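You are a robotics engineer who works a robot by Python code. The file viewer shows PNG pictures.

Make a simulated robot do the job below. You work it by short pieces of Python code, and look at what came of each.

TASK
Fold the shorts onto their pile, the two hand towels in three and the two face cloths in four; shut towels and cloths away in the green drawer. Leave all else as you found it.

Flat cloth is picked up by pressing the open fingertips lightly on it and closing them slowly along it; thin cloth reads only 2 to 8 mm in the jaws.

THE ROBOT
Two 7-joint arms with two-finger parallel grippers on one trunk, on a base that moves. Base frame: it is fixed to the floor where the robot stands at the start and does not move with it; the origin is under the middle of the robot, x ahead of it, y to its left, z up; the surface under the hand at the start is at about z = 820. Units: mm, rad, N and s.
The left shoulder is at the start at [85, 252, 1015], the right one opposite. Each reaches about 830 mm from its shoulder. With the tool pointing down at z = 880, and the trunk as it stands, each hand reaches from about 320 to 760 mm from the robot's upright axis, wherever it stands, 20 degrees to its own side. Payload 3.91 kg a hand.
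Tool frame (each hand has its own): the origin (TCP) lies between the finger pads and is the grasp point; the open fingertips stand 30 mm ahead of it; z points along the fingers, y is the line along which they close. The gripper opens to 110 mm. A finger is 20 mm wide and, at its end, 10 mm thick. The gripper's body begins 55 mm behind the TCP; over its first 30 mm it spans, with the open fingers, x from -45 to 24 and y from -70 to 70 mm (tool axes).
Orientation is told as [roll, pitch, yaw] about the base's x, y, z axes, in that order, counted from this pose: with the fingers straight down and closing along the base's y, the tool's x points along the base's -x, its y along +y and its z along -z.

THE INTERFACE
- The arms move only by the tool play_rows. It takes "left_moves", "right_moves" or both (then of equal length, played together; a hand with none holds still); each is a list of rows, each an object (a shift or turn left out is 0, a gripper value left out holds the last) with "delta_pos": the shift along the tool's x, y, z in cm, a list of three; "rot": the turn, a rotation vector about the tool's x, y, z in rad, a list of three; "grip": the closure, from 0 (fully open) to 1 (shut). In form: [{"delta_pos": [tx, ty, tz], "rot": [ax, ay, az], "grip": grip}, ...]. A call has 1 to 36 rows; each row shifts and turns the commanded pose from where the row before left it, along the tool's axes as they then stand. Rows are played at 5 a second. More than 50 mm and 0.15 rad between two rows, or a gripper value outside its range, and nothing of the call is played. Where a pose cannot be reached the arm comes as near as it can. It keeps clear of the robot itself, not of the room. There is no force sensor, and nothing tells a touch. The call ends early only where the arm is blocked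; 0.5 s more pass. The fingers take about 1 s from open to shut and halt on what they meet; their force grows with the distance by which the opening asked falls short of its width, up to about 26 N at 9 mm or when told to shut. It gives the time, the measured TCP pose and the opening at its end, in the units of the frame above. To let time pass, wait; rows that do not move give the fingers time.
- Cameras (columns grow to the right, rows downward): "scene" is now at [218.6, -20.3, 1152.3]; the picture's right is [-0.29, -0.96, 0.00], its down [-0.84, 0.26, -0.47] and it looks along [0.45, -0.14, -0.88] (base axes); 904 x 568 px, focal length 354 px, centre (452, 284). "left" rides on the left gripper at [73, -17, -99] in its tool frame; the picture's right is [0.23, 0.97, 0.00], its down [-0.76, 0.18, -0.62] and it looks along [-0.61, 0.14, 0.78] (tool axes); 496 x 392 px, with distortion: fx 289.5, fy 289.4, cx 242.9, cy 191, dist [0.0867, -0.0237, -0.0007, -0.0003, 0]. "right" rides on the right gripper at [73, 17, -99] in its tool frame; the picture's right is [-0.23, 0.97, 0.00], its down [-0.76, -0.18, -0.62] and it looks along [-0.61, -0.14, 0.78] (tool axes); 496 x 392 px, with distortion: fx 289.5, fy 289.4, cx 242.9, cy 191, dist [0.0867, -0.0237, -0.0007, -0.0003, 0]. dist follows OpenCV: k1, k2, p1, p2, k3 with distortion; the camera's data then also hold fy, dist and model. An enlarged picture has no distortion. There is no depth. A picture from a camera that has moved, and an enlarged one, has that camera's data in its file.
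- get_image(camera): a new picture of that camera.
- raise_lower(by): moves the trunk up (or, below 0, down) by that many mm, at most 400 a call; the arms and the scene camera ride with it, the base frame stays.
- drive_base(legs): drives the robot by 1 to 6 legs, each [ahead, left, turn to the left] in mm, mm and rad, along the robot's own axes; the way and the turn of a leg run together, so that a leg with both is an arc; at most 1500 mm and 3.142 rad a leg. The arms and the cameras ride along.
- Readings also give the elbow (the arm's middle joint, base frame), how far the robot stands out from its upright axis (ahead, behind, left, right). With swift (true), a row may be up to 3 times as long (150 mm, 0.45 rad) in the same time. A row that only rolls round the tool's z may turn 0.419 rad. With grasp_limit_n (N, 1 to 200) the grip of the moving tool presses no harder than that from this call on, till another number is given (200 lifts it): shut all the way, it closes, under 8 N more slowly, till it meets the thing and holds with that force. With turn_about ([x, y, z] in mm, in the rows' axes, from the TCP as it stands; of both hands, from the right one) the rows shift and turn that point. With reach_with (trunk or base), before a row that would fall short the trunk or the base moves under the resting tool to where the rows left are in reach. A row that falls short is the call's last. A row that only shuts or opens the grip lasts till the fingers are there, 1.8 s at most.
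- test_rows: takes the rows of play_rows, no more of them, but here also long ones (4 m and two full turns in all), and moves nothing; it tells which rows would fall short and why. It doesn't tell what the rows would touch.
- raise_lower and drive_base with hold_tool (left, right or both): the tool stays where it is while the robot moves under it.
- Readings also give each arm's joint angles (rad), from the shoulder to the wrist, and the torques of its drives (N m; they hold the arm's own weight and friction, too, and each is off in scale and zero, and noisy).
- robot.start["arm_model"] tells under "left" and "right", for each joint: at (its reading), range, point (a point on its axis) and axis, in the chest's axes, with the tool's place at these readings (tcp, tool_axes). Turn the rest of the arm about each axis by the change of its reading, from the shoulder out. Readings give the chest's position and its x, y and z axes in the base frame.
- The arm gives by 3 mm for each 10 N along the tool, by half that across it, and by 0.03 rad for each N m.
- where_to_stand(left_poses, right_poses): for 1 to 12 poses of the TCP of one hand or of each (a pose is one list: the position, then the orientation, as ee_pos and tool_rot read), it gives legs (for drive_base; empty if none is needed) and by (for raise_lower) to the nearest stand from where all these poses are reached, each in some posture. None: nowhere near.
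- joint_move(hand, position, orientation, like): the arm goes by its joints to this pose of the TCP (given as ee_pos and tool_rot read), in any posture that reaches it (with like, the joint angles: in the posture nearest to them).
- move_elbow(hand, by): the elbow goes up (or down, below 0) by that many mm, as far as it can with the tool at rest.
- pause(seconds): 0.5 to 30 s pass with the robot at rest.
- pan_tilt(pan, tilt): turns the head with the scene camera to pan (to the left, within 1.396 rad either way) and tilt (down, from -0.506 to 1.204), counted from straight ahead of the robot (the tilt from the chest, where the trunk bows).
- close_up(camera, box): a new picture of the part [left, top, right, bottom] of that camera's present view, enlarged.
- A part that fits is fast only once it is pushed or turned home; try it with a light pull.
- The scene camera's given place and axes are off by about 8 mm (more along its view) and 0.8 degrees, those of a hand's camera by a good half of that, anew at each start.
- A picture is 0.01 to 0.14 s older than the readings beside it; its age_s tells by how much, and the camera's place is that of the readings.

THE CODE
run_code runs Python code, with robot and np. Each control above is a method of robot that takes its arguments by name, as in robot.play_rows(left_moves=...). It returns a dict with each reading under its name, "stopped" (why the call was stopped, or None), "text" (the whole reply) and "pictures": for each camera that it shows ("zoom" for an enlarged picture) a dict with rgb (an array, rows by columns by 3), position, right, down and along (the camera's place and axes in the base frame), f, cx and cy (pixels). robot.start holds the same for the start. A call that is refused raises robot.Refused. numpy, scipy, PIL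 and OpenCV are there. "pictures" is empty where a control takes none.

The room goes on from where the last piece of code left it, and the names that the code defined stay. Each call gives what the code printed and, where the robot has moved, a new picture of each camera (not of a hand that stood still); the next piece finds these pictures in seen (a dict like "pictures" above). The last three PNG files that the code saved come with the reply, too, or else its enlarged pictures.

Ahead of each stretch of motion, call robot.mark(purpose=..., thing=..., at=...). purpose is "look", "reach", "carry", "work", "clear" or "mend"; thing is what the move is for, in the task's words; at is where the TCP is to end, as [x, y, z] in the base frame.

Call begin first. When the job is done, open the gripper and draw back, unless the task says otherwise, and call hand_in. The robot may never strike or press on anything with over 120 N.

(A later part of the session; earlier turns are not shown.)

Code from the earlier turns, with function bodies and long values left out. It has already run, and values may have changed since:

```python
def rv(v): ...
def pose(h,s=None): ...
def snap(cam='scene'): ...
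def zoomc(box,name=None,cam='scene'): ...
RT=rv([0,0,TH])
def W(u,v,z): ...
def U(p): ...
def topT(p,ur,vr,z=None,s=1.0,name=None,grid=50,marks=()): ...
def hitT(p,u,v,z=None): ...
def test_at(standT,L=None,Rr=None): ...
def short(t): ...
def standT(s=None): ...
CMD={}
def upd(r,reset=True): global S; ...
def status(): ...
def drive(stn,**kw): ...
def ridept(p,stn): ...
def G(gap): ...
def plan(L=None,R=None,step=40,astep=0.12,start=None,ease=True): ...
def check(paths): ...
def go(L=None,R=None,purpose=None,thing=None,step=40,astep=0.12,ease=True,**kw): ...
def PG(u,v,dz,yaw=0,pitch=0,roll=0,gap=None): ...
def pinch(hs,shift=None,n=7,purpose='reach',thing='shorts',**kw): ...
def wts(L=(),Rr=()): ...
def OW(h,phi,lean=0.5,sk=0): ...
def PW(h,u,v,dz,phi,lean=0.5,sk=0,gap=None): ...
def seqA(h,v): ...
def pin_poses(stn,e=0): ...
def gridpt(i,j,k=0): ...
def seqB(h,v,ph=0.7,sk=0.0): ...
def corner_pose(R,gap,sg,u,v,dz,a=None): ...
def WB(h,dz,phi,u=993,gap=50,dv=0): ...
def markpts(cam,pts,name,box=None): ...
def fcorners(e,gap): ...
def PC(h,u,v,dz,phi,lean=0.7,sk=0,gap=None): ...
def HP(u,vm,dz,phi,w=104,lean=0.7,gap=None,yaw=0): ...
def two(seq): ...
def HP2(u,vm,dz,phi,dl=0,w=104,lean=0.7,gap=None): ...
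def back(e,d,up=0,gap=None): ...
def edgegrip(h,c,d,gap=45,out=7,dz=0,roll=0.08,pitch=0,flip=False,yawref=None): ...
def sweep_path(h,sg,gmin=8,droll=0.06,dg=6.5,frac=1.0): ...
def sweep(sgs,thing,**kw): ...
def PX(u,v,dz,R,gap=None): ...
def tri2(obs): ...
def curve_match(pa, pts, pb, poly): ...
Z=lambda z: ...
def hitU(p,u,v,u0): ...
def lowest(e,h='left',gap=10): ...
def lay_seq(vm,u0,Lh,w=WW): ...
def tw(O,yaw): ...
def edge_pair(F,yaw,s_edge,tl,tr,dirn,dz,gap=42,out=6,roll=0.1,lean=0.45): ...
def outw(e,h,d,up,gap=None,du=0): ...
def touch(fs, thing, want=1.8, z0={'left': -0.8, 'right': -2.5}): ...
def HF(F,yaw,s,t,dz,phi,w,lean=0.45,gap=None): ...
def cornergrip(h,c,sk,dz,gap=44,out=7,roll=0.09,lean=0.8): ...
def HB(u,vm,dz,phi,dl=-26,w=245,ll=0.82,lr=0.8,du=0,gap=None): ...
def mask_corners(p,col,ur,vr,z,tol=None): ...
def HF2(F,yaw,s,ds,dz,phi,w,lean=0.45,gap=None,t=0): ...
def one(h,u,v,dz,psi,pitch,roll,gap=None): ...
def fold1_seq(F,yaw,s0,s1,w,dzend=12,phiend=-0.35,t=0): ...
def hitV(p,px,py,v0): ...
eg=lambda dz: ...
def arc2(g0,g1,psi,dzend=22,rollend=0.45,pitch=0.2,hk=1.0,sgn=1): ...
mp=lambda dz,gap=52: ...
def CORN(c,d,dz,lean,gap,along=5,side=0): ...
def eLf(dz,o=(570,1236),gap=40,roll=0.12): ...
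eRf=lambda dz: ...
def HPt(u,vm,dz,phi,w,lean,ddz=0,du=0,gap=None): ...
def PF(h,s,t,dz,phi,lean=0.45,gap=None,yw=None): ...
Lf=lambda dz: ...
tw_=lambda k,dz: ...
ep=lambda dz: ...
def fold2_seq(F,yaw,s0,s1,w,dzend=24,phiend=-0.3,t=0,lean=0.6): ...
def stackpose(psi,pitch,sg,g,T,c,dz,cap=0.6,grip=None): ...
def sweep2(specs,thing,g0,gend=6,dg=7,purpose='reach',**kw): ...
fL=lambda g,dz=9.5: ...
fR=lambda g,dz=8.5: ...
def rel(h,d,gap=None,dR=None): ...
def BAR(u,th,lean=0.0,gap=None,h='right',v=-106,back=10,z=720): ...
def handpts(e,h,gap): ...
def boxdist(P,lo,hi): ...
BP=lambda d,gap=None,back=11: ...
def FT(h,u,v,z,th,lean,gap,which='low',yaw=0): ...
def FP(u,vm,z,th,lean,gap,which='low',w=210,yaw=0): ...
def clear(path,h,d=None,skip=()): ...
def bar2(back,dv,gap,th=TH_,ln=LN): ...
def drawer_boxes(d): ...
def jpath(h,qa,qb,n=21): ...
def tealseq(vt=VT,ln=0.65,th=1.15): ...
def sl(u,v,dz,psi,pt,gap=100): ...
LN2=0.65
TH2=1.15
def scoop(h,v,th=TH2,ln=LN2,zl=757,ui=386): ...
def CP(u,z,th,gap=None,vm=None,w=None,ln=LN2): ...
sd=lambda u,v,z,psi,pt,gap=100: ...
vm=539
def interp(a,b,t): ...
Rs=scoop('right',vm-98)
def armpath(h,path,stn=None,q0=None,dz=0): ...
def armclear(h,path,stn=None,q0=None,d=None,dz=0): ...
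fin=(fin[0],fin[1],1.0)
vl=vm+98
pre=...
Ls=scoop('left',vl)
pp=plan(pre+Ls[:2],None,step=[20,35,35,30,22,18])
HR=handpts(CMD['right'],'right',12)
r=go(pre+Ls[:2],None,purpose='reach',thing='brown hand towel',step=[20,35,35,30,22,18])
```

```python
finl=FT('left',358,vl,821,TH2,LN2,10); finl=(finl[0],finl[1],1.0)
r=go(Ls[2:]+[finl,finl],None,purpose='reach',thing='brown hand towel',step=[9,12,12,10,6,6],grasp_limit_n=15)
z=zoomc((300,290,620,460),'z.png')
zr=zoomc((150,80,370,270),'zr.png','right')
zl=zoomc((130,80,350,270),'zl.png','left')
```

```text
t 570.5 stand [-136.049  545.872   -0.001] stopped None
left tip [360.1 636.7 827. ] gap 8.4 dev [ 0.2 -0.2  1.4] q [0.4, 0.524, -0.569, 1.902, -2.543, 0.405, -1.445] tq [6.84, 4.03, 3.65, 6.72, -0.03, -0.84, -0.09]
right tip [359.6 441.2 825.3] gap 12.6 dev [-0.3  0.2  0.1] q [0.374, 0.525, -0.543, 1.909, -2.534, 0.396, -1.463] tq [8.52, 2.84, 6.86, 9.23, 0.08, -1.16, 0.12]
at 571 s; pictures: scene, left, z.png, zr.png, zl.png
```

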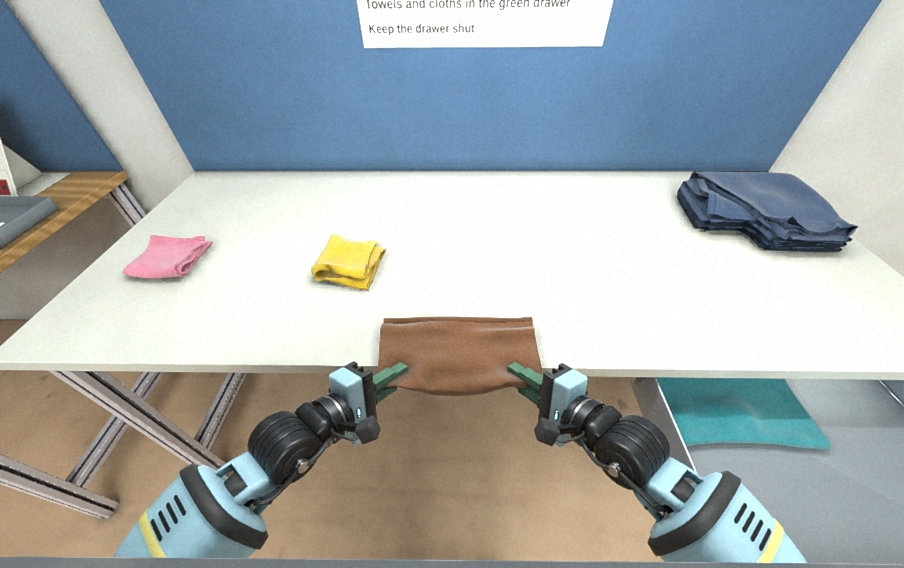

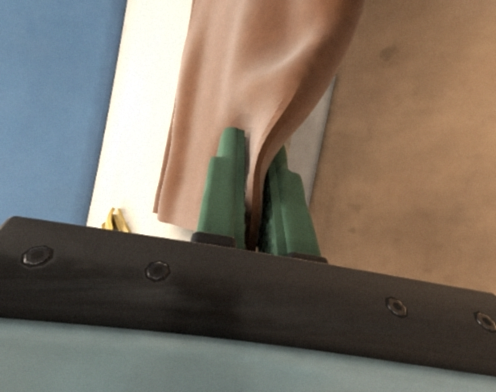

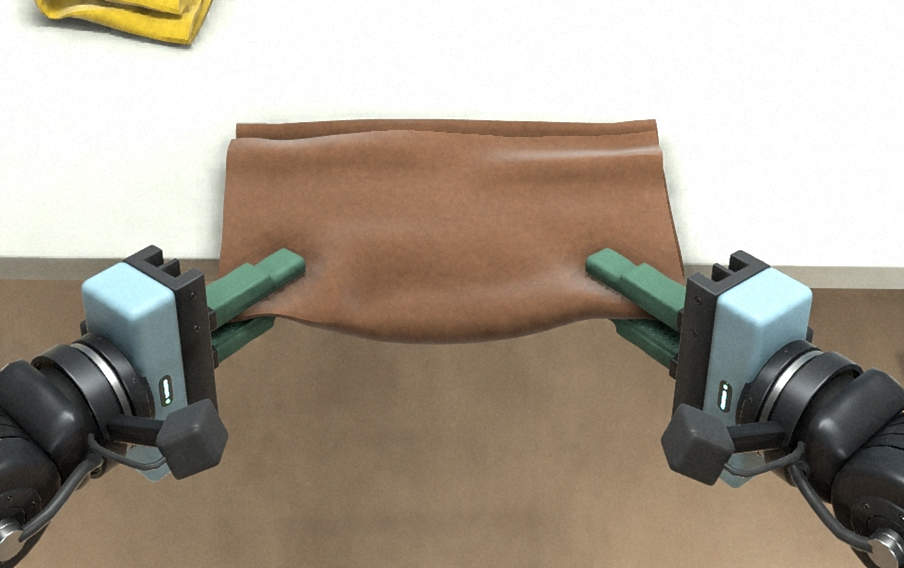

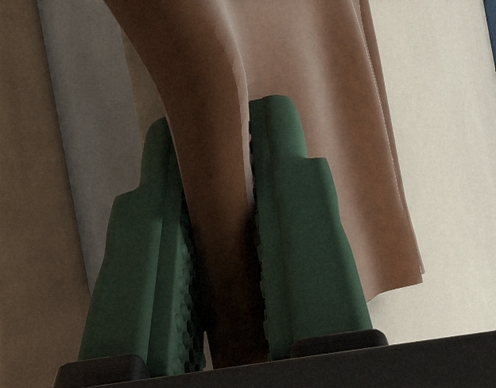

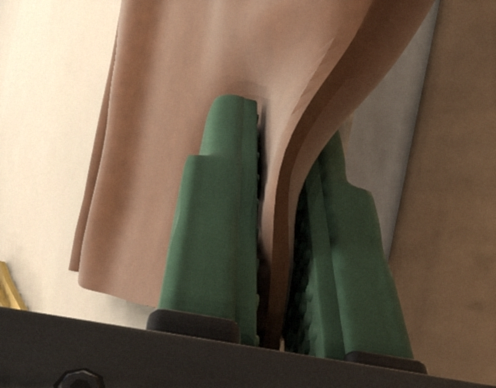

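```python
robot.mark(purpose='reach',thing='brown hand towel',at=[float(a) for a in CMD['right'][0]])
r=robot.play_rows(right_moves=[{'grip':1.0},{'grip':1.0}],grasp_limit_n=200); upd(r,reset=False); status()
zr=zoomc((150,80,370,270),'zr.png','right')
```

```text
t 571.4 stand [-136.049  545.872   -0.001] stopped None
left tip [359.9 636.8 826.7] gap 8.4 dev [-0.  -0.1  1.1] q [0.4, 0.524, -0.569, 1.902, -2.543, 0.403, -1.445] tq [7.72, 3.75, 3.41, 7.01, -0.12, -0.66, -0.02]
right tip [359.1 441.1 825.8] gap 11.1 dev [-0.7  0.1  0.6] q [0.374, 0.525, -0.541, 1.913, -2.532, 0.401, -1.461] tq [7.96, 3.33, 6.34, 9.44, 0.2, -1.13, 0.19]
at 571 s; pictures: scene, zr.png
```

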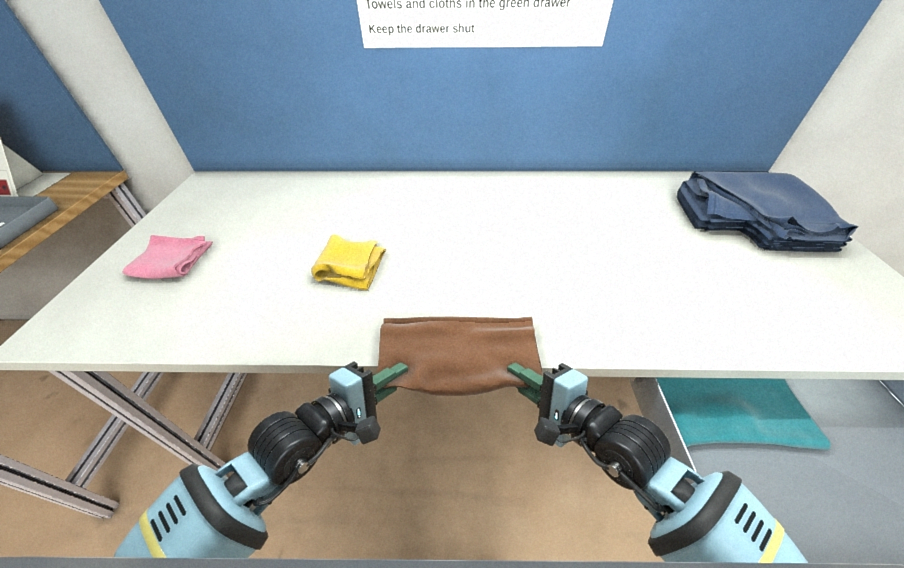

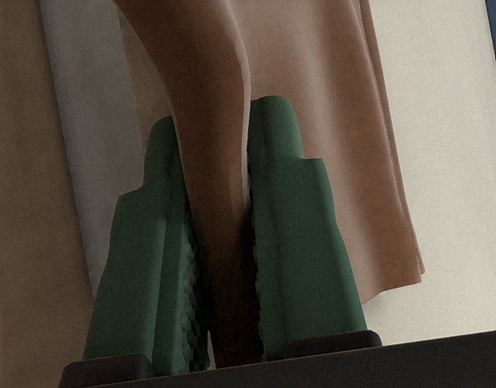

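```python
VM=539; WH=196
def chk(seq,stn=None,step=20):
    L=[e[0] for e in seq]; R=[e[1] for e in seq]
    st={'left':L[0][:2],'right':R[0][:2]}
    pp=plan(L[1:],R[1:],step=step,start=st)
    return pp
for sh in(-54,-44):
  for the in(0.42,0.3):
    c=lambda u,z,th,g=11,w=None:CP(u+sh,z,th,g,vm=-104,w=w)
    seq=[c(304,797,.42),c(268,756,.45),c(230,726,(.45+the)/2),c(208,714,the)]
    rl=[c(208,714,the),c(197,714,min(.28,the-0.1),32),c(177,721,.12,44),c(168,758,.12,50,w=215)]
    for nm,s_ in(('lay',seq),('rel',rl)):
        print(sh,the,nm,clear([e[0] for e in s_],'left',skip=('bar','legR','legL')),clear([e[1] for e in s_],'right',skip=('bar','legR','legL')))
```

```text
-54 0.42 lay {'front': 0, 'left': 30, 'right': 353, 'floor': 12, 'table': 82} {'front': 0, 'left': 353, 'right': 30, 'floor': 12, 'table': 82}
-54 0.42 rel {'front': 0, 'left': 30, 'right': 353, 'floor': 11, 'table': 167} {'front': 0, 'left': 353, 'right': 30, 'floor': 11, 'table': 167}
-54 0.3 lay {'front': 0, 'left': 33, 'right': 353, 'floor': 14, 'table': 82} {'front': 0, 'left': 353, 'right': 33, 'floor': 14, 'table': 82}
-54 0.3 rel {'front': 0, 'left': 33, 'right': 353, 'floor': 13, 'table': 160} {'front': 0, 'left': 353, 'right': 33, 'floor': 13, 'table': 160}
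-44 0.42 lay {'front': 0, 'left': 30, 'right': 353, 'floor': 12, 'table': 73} {'front': 0, 'left': 353, 'right': 30, 'floor': 12, 'table': 73}
-44 0.42 rel {'front': 0, 'left': 30, 'right': 353, 'floor': 11, 'table': 157} {'front': 0, 'left': 353, 'right': 30, 'floor': 11, 'table': 157}
-44 0.3 lay {'front': 4, 'left': 33, 'right': 353, 'floor': 14, 'table': 73} {'front': 4, 'left': 353, 'right': 33, 'floor': 14, 'table': 73}
-44 0.3 rel {'front': 0, 'left': 33, 'right': 353, 'floor': 13, 'table': 150} {'front': 0, 'left': 353, 'right': 33, 'floor': 13, 'table': 150}
at 571 s; pictures: none, as the robot has not moved
```

```python
for sh in(-20,-10,0):
    c=lambda u,z,th,g=11,w=None:CP(u+sh,z,th,g,vm=-104,w=w)
    seq=[c(304,797,.42),c(268,756,.45),c(230,726,.45),c(208,714,.42)]
    rl=[c(197,714,.28,32),c(177,721,.2,44),c(168,758,.2,50,w=215)]
    for nm,s_ in(('lay',seq),('rel',rl)):
        print(sh,nm,[clear([e[0]],'left')['front'] for e in s_])
seq=[CP(345,850,1.0),CP(320,888,.75),CP(300,920,.58),CP(290,938,.5)]
L=[e[0] for e in seq]; R=[e[1] for e in seq]
pp=plan(L,R,step=[12,16,18,16]); print(check(pp),armclear('right',pp['right']))
r=go(L,R,purpose='carry',thing='brown hand towel',step=[12,16,18,16])
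print(U(r['right_elbow']),U(r['left_elbow']))
z=zoomc((300,290,620,500),'z.png')
```

```text
-20 lay [134, 82, 36, 16]
-20 rel [19, 7, 6]
-10 lay [144, 91, 44, 23]
-10 rel [27, 17, 16]
0 lay [153, 100, 52, 31]
0 rel [37, 27, 26]
every row is in reach {'front': 119, 'left': 130, 'right': 519, 'table': 188, 'err': np.float64(0.3)}
t 574.2 stand [-136.049  545.872   -0.001] stopped None
left tip [290.7 637.2 938.6] gap 7.5 dev [0.8 0.1 0.6] q [0.668, 0.55, -0.45, 2.293, -2.241, 1.41, -0.843] tq [10.68, 2.88, 4.67, 5.86, 0.01, -0.8, 0.04]
right tip [289.7 440.3 937.9] gap 10.8 dev [-0.4 -0.7 -0.2] q [0.628, 0.546, -0.407, 2.309, -2.243, 1.412, -0.866] tq [11.0, 2.85, 7.23, 6.95, 0.1, -1.29, 0.2]
[ 16.373 126.254 925.   ] [ 22.331 956.347 930.   ]
at 575 s; pictures: scene, right, left, z.png
```

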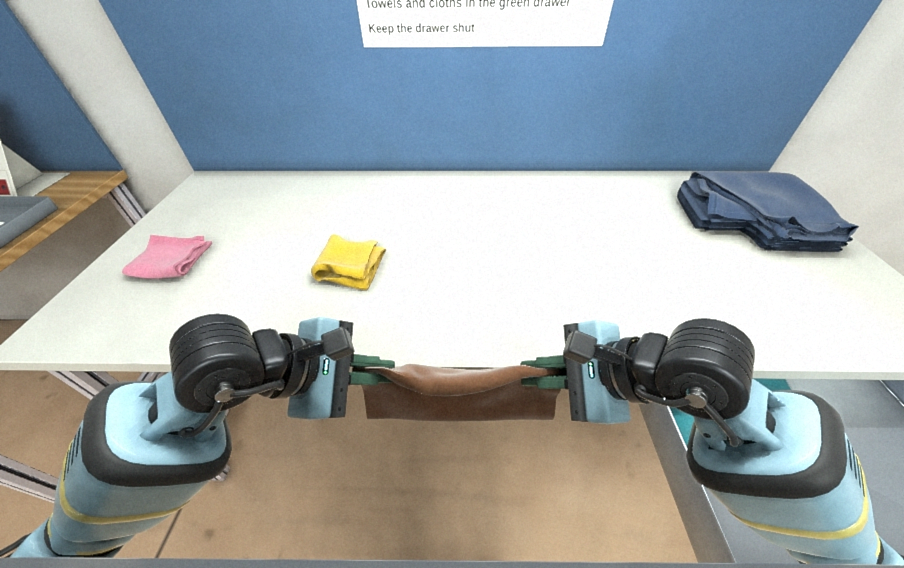

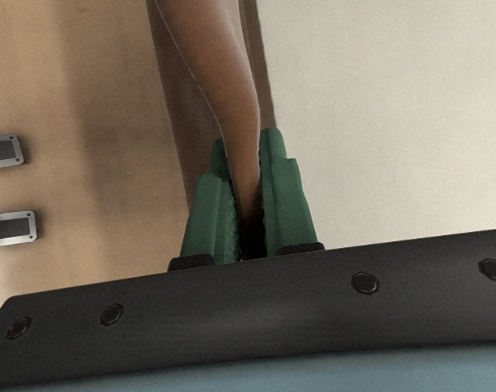

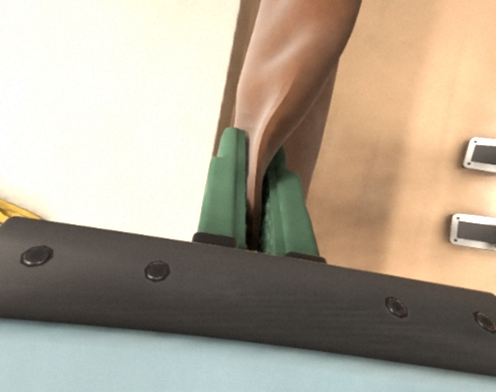

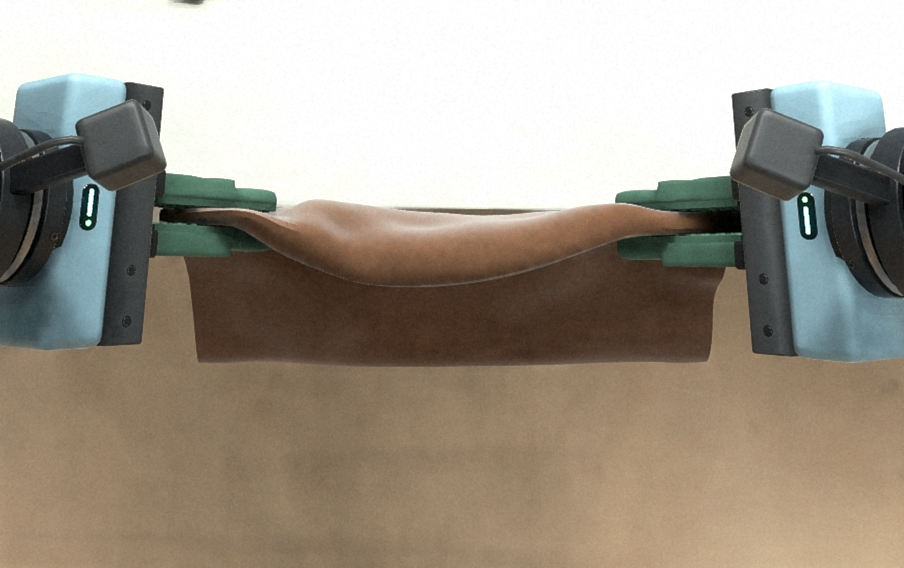

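```python
for zz in(780,800,820): print(zz,hitT(z,198,361,zz),hitT(z,710,360,zz))
sh=-10
def layseq(vm_,sh):
    c=lambda u,z,th,g=None,w=None:CP(u+sh,z,th,g,vm=vm_,w=w)
    return [c(305,870,.45),c(312,826,.42),c(304,800,.42),c(268,757,.45),c(230,726,.45),c(208,714,.42)],[c(197,714,.28,32),c(177,721,.2,44),c(168,758,.2,50,w=215)]
lay,rl=layseq(-104,sh)
for stn in((-160,-97,0),(-136,-97,0)):
    a=standT(); dv=RT@np.array([stn[0]-a[0],stn[1]-a[1],0])
    st={h:(CMD[h][0]+dv,CMD[h][1]) for h in CMD}
    pp=plan([e[0] for e in lay+rl],[e[1] for e in lay+rl],step=20,start=st)
    print(stn,armclear('left',pp['left'],stn),armclear('right',pp['right'],stn))
    print(test_at(stn,[st['left']]+[e[0] for e in lay+rl],[st['right']]+[e[1] for e in lay+rl]))
```

```text
780 [282.771 696.288 780.   ] [287.777 370.25  780.   ]
800 [274.058 690.984 800.   ] [278.897 375.802 800.   ]
820 [265.345 685.679 820.   ] [270.017 381.353 820.   ]
(-160, -97, 0) {'front': 95, 'left': 98, 'right': 503, 'table': 199, 'err': np.float64(0.3)} {'front': 95, 'left': 503, 'right': 98, 'table': 199, 'err': np.float64(0.3)}
every row is in reach
(-136, -97, 0) {'front': 95, 'left': 97, 'right': 503, 'table': 199, 'err': np.float64(0.3)} {'front': 95, 'left': 503, 'right': 97, 'table': 199, 'err': np.float64(0.2)}
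every row is in reach
at 577 s; pictures: scene
```

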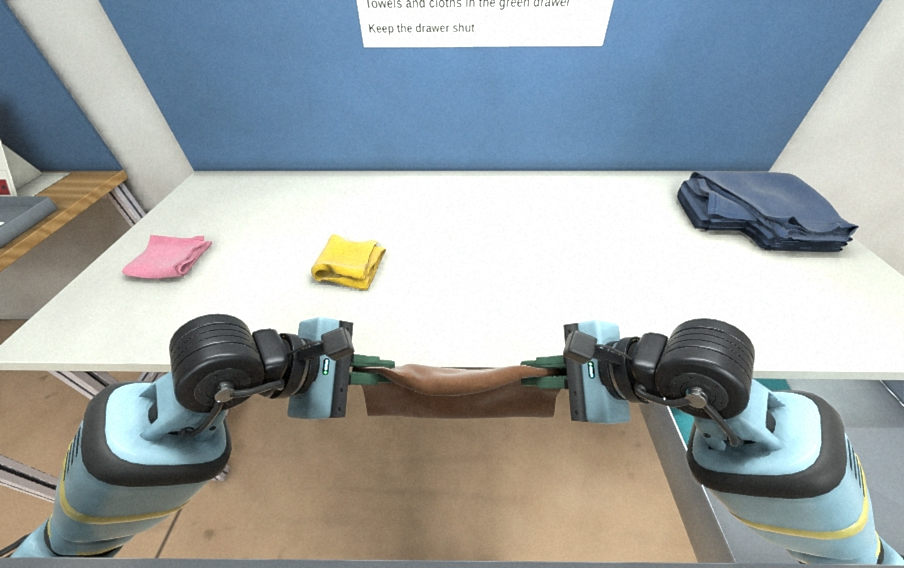

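```python
stn=(-160,-93,0)
robot.mark(purpose='carry',thing='brown hand towel',at=[float(a) for a in ridept(CMD['right'][0],stn)])
drive(stn)
p=snap('scene'); topT(p,(0,500),(-450,250),z=700,s=1.3,name='t.png')
```

```text
t 582.8 stand [-161.574  -96.541    0.003] stopped None
left tip [269.5  -5.1 938.8] gap 7.5 dev [0. 0. 0.] q [0.668, 0.55, -0.45, 2.295, -2.241, 1.41, -0.843] tq [10.2, 3.19, 5.0, 5.41, -0.04, -0.82, 0.1]
right tip [ 268.4 -201.5  937.9] gap 10.8 dev [0. 0. 0.] q [0.628, 0.546, -0.407, 2.309, -2.243, 1.41, -0.866] tq [10.67, 2.7, 7.18, 7.35, 0.18, -1.21, 0.16]
at 583 s; pictures: scene, right, left, t.png
```

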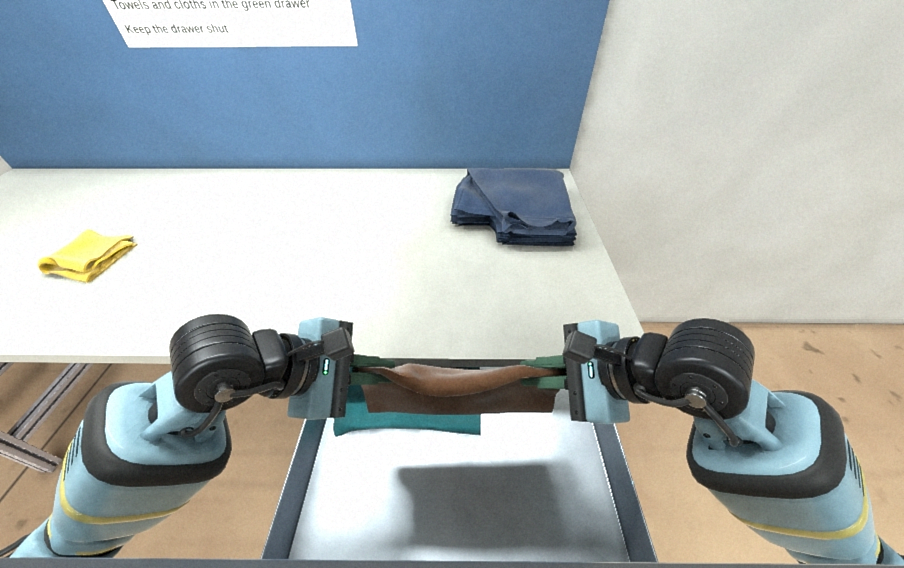

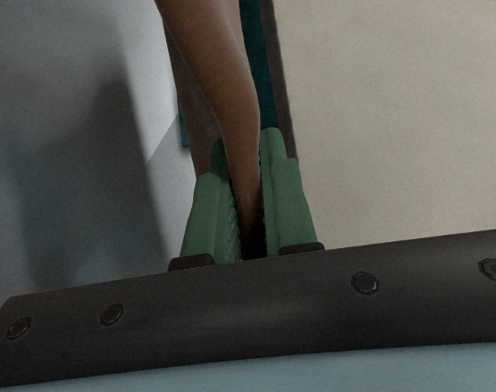

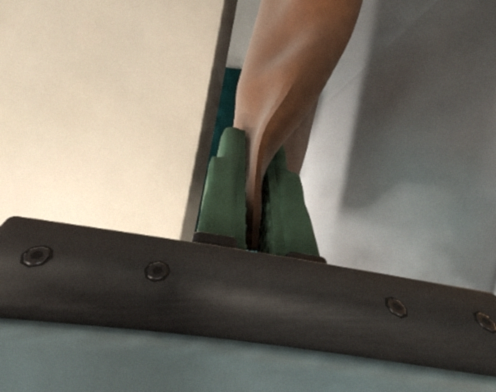

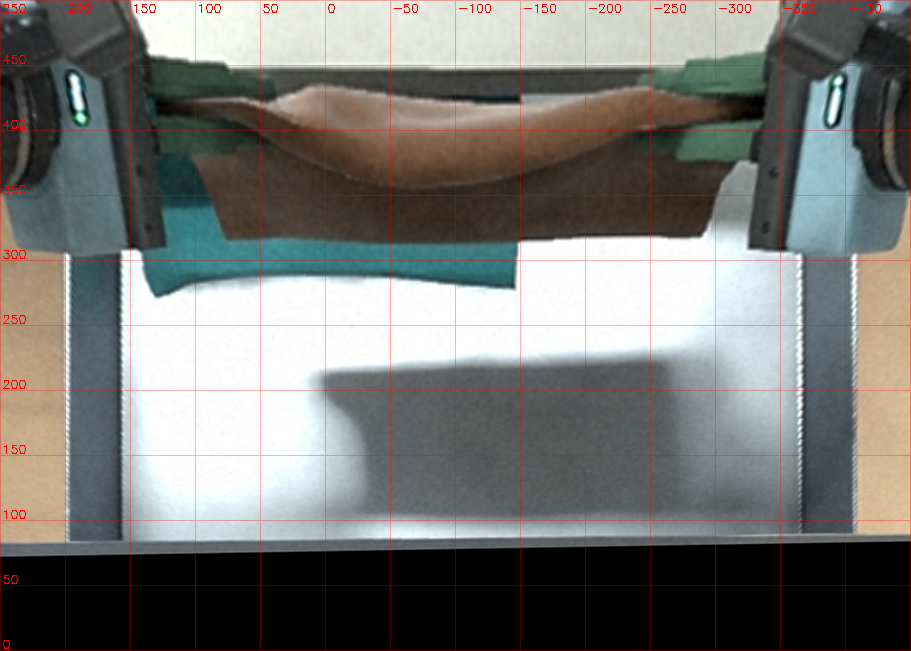

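```python
print(hitT(p,460,412,820))
VM=-103
lay=[CP(300,885,.46),CP(314,835,.42),CP(298,802,.42),CP(260,758,.45),CP(221,727,.45),CP(198,714,.42)]
L=[e[0] for e in lay]; R=[e[1] for e in lay]; stp=[25,20,14,16,14,9]
pp=plan(L,R,step=stp); print(check(pp),clear(pp['left'],'left'),clear(pp['right'],'right'),armclear('right',pp['right']))
r=go(L,R,purpose='carry',thing='brown hand towel',step=stp)
print(U(r['right_elbow']),U(r['left_elbow']))
z=zoomc((300,370,620,570),'z.png')
```

```text
[ 265.71  -106.937  820.   ]
every row is in reach {'front': 23, 'left': 29, 'right': 354, 'floor': 14, 'table': 43, 'bar': 103, 'legR': 222, 'legL': 71} {'front': 23, 'left': 352, 'right': 30, 'floor': 14, 'table': 43, 'bar': 102, 'legR': 70, 'legL': 220} {'front': 94, 'left': 502, 'right': 97, 'table': 198, 'err': np.float64(0.3)}
t 587.7 stand [-161.562  -96.341    0.003] stopped None
left tip [198.   -4.9 713.7] gap 7.5 dev [-0.   0.2 -0.4] q [0.246, 0.553, -0.574, 1.97, -2.389, 0.873, -1.171] tq [6.22, 3.81, 2.97, 7.55, 0.25, -0.57, 0.03]
right tip [ 197.5 -200.7  713.1] gap 10.8 dev [-0.5  0.3 -0.9] q [0.209, 0.534, -0.524, 1.979, -2.386, 0.894, -1.21] tq [6.03, 3.29, 5.73, 9.81, 0.49, -0.9, 0.24]
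[-126.353 -509.336  902.   ] [-120.739  311.562  903.8  ]
Traceback (most recent call last):
  File "code254", line 8, in <module>
    z=zoomc((300,370,620,570),'z.png')
  File "code12", line 5, in zoomc
    return corr(zoom(box,name,cam),cam)
                ~~~~^^^^^^^^^^^^^^
  File "code8", line 2, in zoom
    p=robot.close_up(camera=cam,box=[float(b) for b in box])['pictures']['zoom']
      ~~~~~~~~~~~~~~^^^^^^^^^^^^^^^^^^^^^^^^^^^^^^^^^^^^^^^^
Refused: 570.0 is not a number from 0 to 568
at 588 s; pictures: scene, right, left
```

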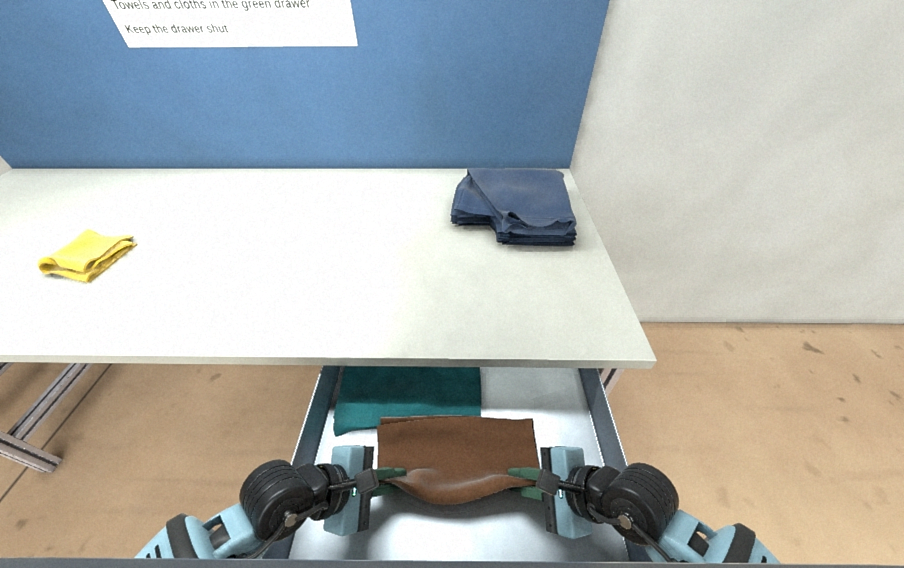

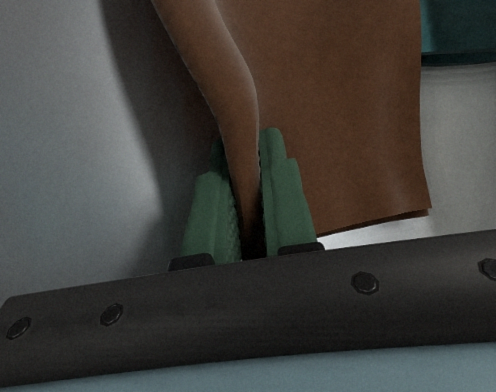

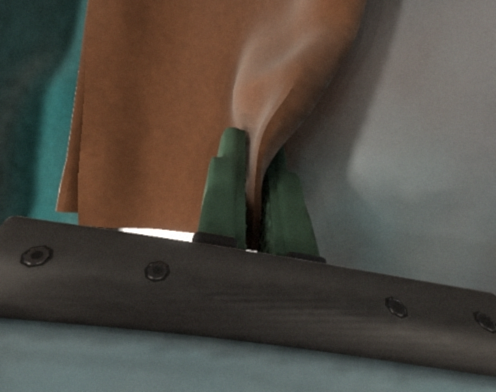

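```python
rl=[CP(187,714,.28,32),CP(167,721,.2,44),CP(159,758,.2,50,w=215)]
L=[e[0] for e in rl]; R=[e[1] for e in rl]; stp=[8,10,16]
pp=plan(L,R,step=stp); print(check(pp),clear(pp['left'],'left'),clear(pp['right'],'right'))
r=go(L,R,purpose='clear',thing='brown hand towel',step=stp)
z=zoomc((300,366,620,567),'z.png')
p=snap('scene'); print(mask_corners(p,'brown',(90,400),(-330,150),700))
```

```text
every row is in reach {'front': 15, 'left': 30, 'right': 354, 'floor': 11, 'table': 124, 'bar': 100, 'legR': 193, 'legL': 72} {'front': 15, 'left': 352, 'right': 31, 'floor': 11, 'table': 124, 'bar': 99, 'legR': 71, 'legL': 192}
t 589.8 stand [-161.562  -96.341    0.003] stopped None
left tip [158.8   5.6 758.3] gap 50.4 dev [-0.2  1.2  0.2] q [0.253, 0.62, -0.524, 2.145, -2.267, 1.143, -0.981] tq [5.24, 4.93, 3.3, 7.68, 0.17, -0.58, 0.0]
right tip [ 159.1 -210.3  757.9] gap 49.8 dev [ 0.   0.3 -0.1] q [0.222, 0.609, -0.487, 2.155, -2.276, 1.157, -0.995] tq [6.21, 3.34, 5.62, 8.93, 0.45, -0.84, 0.06]
{'NL': array([147.5,  38.5]), 'NR': array([ 150.5, -249. ]), 'FL': array([308. ,  47.5]), 'FR': array([ 310. , -248.5])}
at 590 s; pictures: scene, right, left, z.png
```

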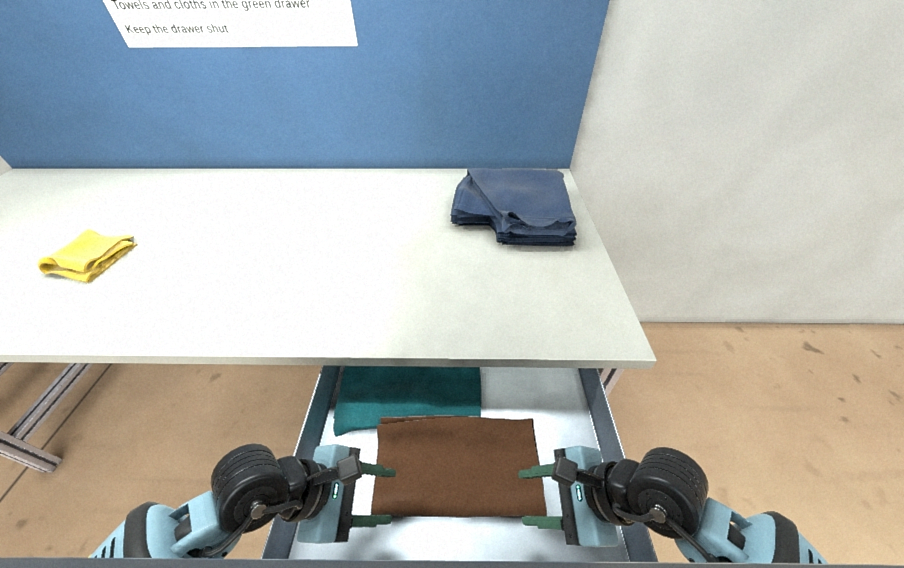

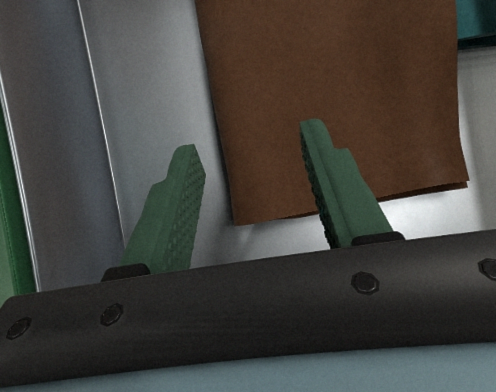

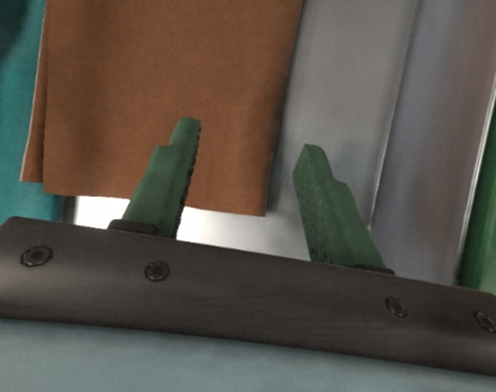

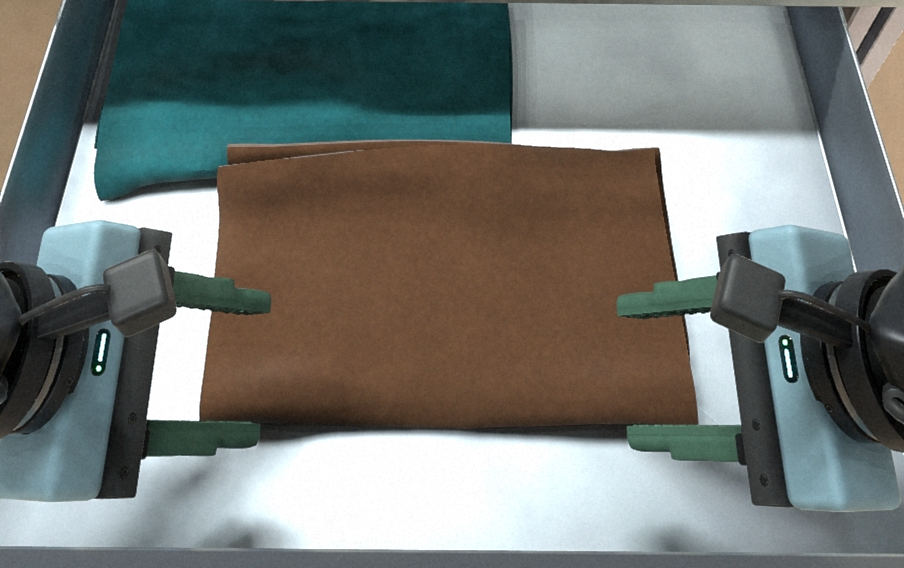

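```python
def PD(h,u,v,z,lean,gap=80,yaw=0):
    R=RT@rv([0,0,yaw])@RT.T@OW(h,0,lean)
    c=[R@np.array([a,0,30]) for a in(-10,10)]; k=int(np.argmin([x[2] for x in c]))
    return (W(u,v,z)-c[k],R,G(gap))
lnL,lnR=0.22,0.5
L1=[PD('left',205,-8,742,0.42),PD('left',228,-18,716,lnL),PD('left',228,-18,698.5,lnL)]
R1=[PD('right',205,-198,742,0.58),PD('right',228,-188,716,lnR),PD('right',228,-188,698.5,lnR)]
L2=[PD('left',198,-5,698.5,lnL),PD('left',181,35,698.5,lnL),PD('left',179,77,698.5,lnL)]
R2=[PD('right',198,-175,698.5,lnR),PD('right',181,-135,698.5,lnR),PD('right',179,-93,698.5,lnR)]
pp=plan(L1+L2,R1+R2,step=[25,20,6,12,14,14]); print(check(pp),clear(pp['left'],'left'),clear(pp['right'],'right'),armclear('left',pp['left']),armclear('right',pp['right']))
print(min(np.linalg.norm(handpts(a,'left',80)[:,None]-handpts(b,'right',80)[None],axis=2).min() for a,b in zip(pp['left'],pp['right'])))
```

```text
every row is in reach {'front': 29, 'left': 27, 'right': 276, 'floor': 8, 'table': 70, 'bar': 118, 'legR': 191, 'legL': 81} {'front': 29, 'left': 225, 'right': 64, 'floor': 8, 'table': 70, 'bar': 103, 'legR': 68, 'legL': 98} {'front': 115, 'left': 121, 'right': 410, 'table': 169, 'err': np.float64(0.4)} {'front': 97, 'left': 367, 'right': 109, 'table': 159, 'err': np.float64(0.4)}
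57.26186678808974
at 590 s; pictures: scene
```

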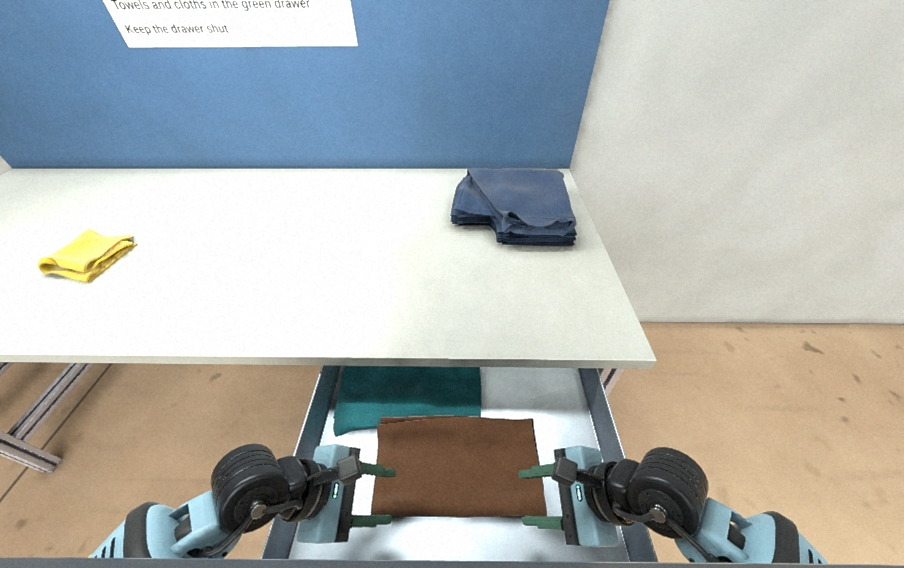

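```python
g_=60
L1=[PD('left',205,-8,742,0.42,g_),PD('left',227,-18,716,lnL,g_),PD('left',227,-18,698.3,lnL,g_)]
R1=[PD('right',205,-198,742,0.58,g_),PD('right',227,-188,716,lnR,g_),PD('right',227,-188,698.3,lnR,g_)]
r=go(L1,R1,purpose='reach',thing='brown hand towel',step=[25,20,6])
for h in('left','right'): print(h,[np.round(U(c),1) for c in fcorners(pose(h),g_)])
```

```text
t 591.9 stand [-161.562  -96.341    0.003] stopped None
left tip [227.2 -27.1 700.5] gap 59.7 dev [ 0.1  0.8 -0.1] q [0.661, 0.319, -0.794, 1.733, -2.541, 1.553, -0.754] tq [9.61, 0.62, 3.09, 6.7, -0.01, -0.24, -0.02]
right tip [ 227.3 -178.6  703.6] gap 59.7 dev [0.2 0.6 0.5] q [0.552, 0.393, -0.635, 1.745, -2.307, 1.36, -0.934] tq [10.08, 1.73, 6.42, 8.97, 0.43, -0.55, 0.17]
left [array([257.2, -17.4, 698.3]), array([257.2, -36.9, 702.8]), array([197.2, -17.3, 698.1]), array([197.2, -36.8, 702.6])]
right [array([ 197.3, -187.4,  698.7]), array([ 197.3, -169.8,  708.3]), array([ 257.3, -187.4,  698.8]), array([ 257.3, -169.9,  708.4])]
at 592 s; pictures: scene, right, left
```

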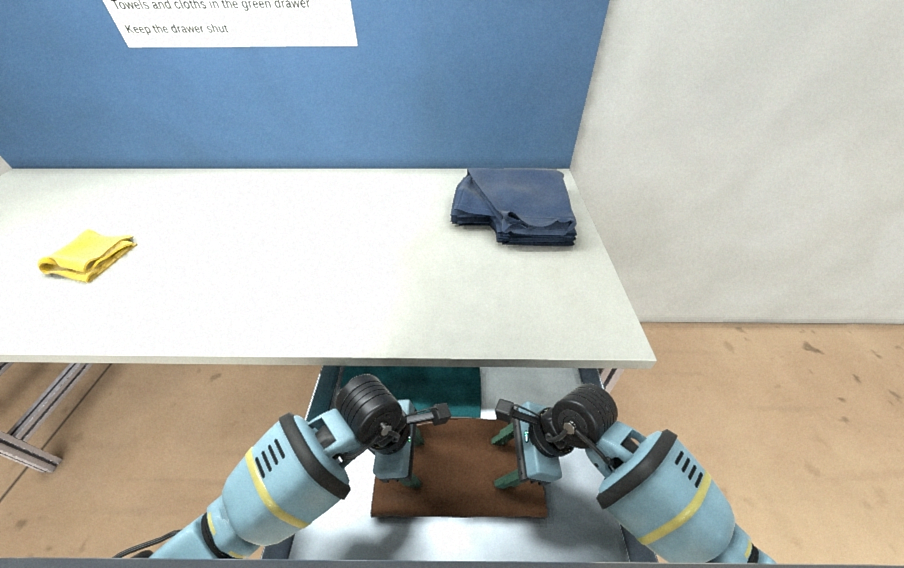

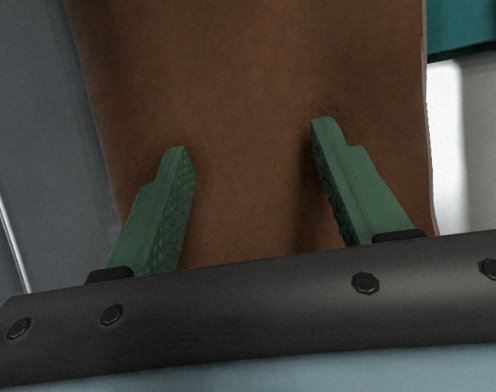

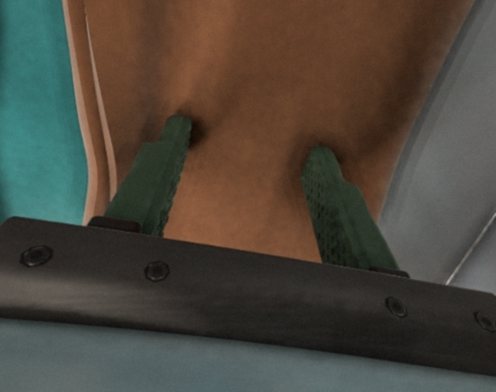

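```python
zl_,zr_=696.0,696.6
L2=[PD('left',227,-18,zl_,lnL,g_),PD('left',221,-17,zl_,lnL,g_),PD('left',195,-8,zl_,lnL,g_)]
R2=[PD('right',227,-188,zr_,lnR,g_),PD('right',221,-187,zr_,lnR,g_),PD('right',195,-178,zr_,lnR,g_)]
r=go(L2,R2,purpose='carry',thing='brown hand towel',step=[3,6,10])
z=zoomc((300,366,620,567),'z.png')
```

```text
t 593.5 stand [-161.562  -96.341    0.003] stopped None
left tip [194.6 -17.5 698.9] gap 59.7 dev [-0.5  0.4  0.6] q [0.59, 0.377, -0.806, 1.84, -2.557, 1.55, -0.716] tq [7.85, 0.91, 2.63, 6.57, 0.04, 0.0, -0.05]
right tip [ 195.4 -168.8  701.8] gap 59.7 dev [0.3 0.5 0.4] q [0.475, 0.396, -0.648, 1.831, -2.365, 1.358, -0.89] tq [9.6, 0.05, 4.94, 8.7, 0.43, -0.58, 0.22]
at 594 s; pictures: scene, right, left, z.png
```

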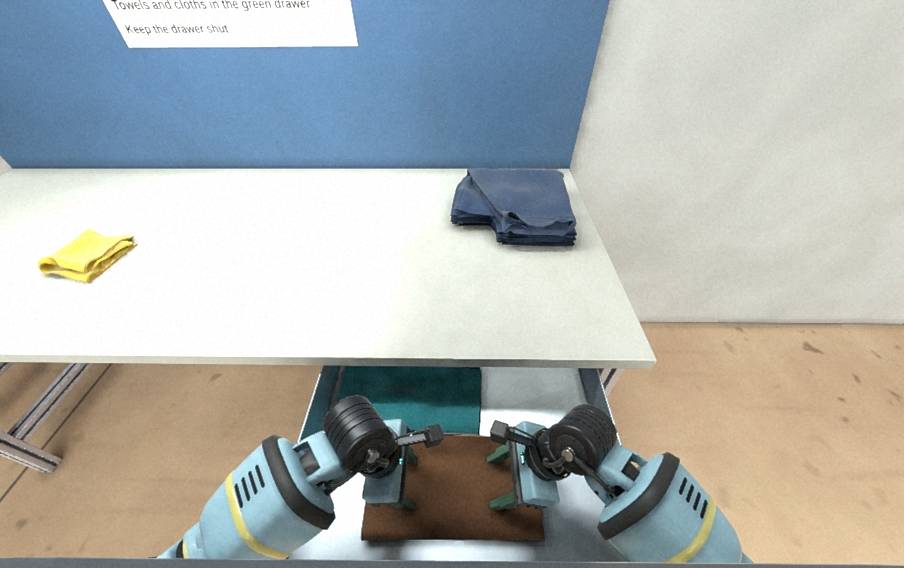

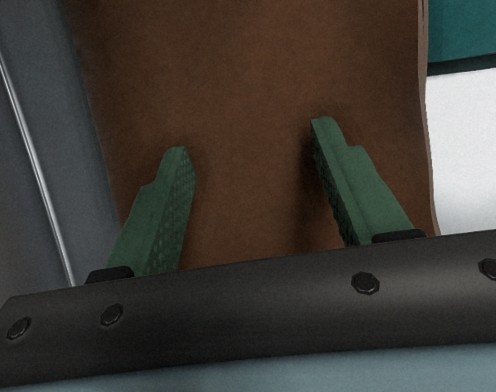

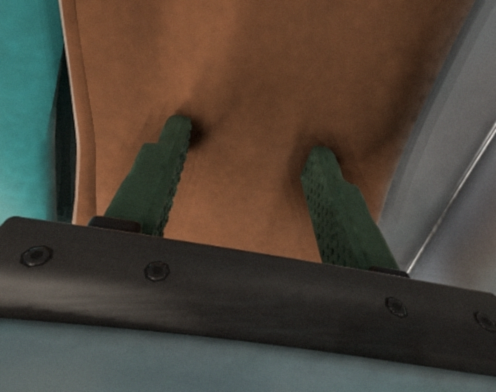

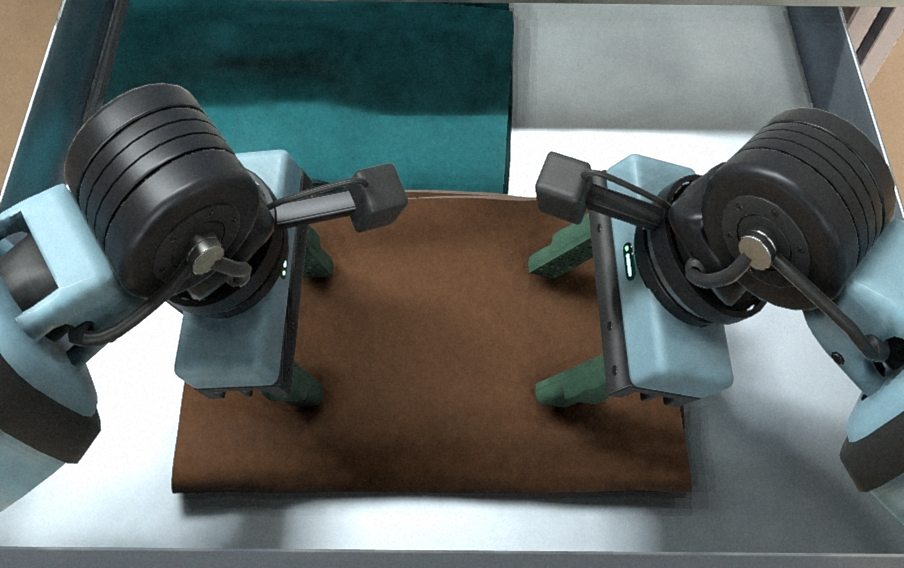

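```python
zl_,zr_=695.6,696.0
L2=[PD('left',180,15,zl_,lnL,g_),PD('left',174,50,zl_,lnL,g_),PD('left',174,80,zl_,lnL,g_)]
R2=[PD('right',180,-155,zr_,lnR,g_),PD('right',174,-120,zr_,lnR,g_),PD('right',174,-90,zr_,lnR,g_)]
pp=plan(L2,R2,step=[12,14,12]); print(check(pp),clear(pp['left'],'left'),clear(pp['right'],'right'),armclear('left',pp['left']),armclear('right',pp['right']))
r=go(L2,R2,purpose='carry',thing='brown hand towel',step=[12,14,12])
z=zoomc((270,366,620,567),'z.png')
```

```text
every row is in reach {'front': 39, 'left': 23, 'right': 290, 'floor': 6, 'table': 107, 'bar': 115, 'legR': 192, 'legL': 85} {'front': 39, 'left': 221, 'right': 86, 'floor': 6, 'table': 107, 'bar': 97, 'legR': 62, 'legL': 101} {'front': 114, 'left': 121, 'right': 422, 'table': 199, 'err': np.float64(0.4)} {'front': 96, 'left': 364, 'right': 108, 'table': 191, 'err': np.float64(0.4)}
t 595.8 stand [-161.562  -96.341    0.003] stopped None
left tip [174.2  70.4 699.3] gap 59.7 dev [0.1 0.4 1.4] q [0.475, 0.607, -0.695, 1.969, -2.44, 1.48, -0.796] tq [7.38, 4.05, 3.89, 5.93, -0.21, -0.01, -0.08]
right tip [174.3 -81.5 701.5] gap 59.7 dev [ 0.3 -0.2  0.7] q [0.501, 0.229, -0.785, 1.789, -2.532, 1.36, -0.756] tq [8.04, -1.97, 4.18, 9.41, 0.35, -0.48, 0.18]
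at 596 s; pictures: scene, right, left, z.png
```

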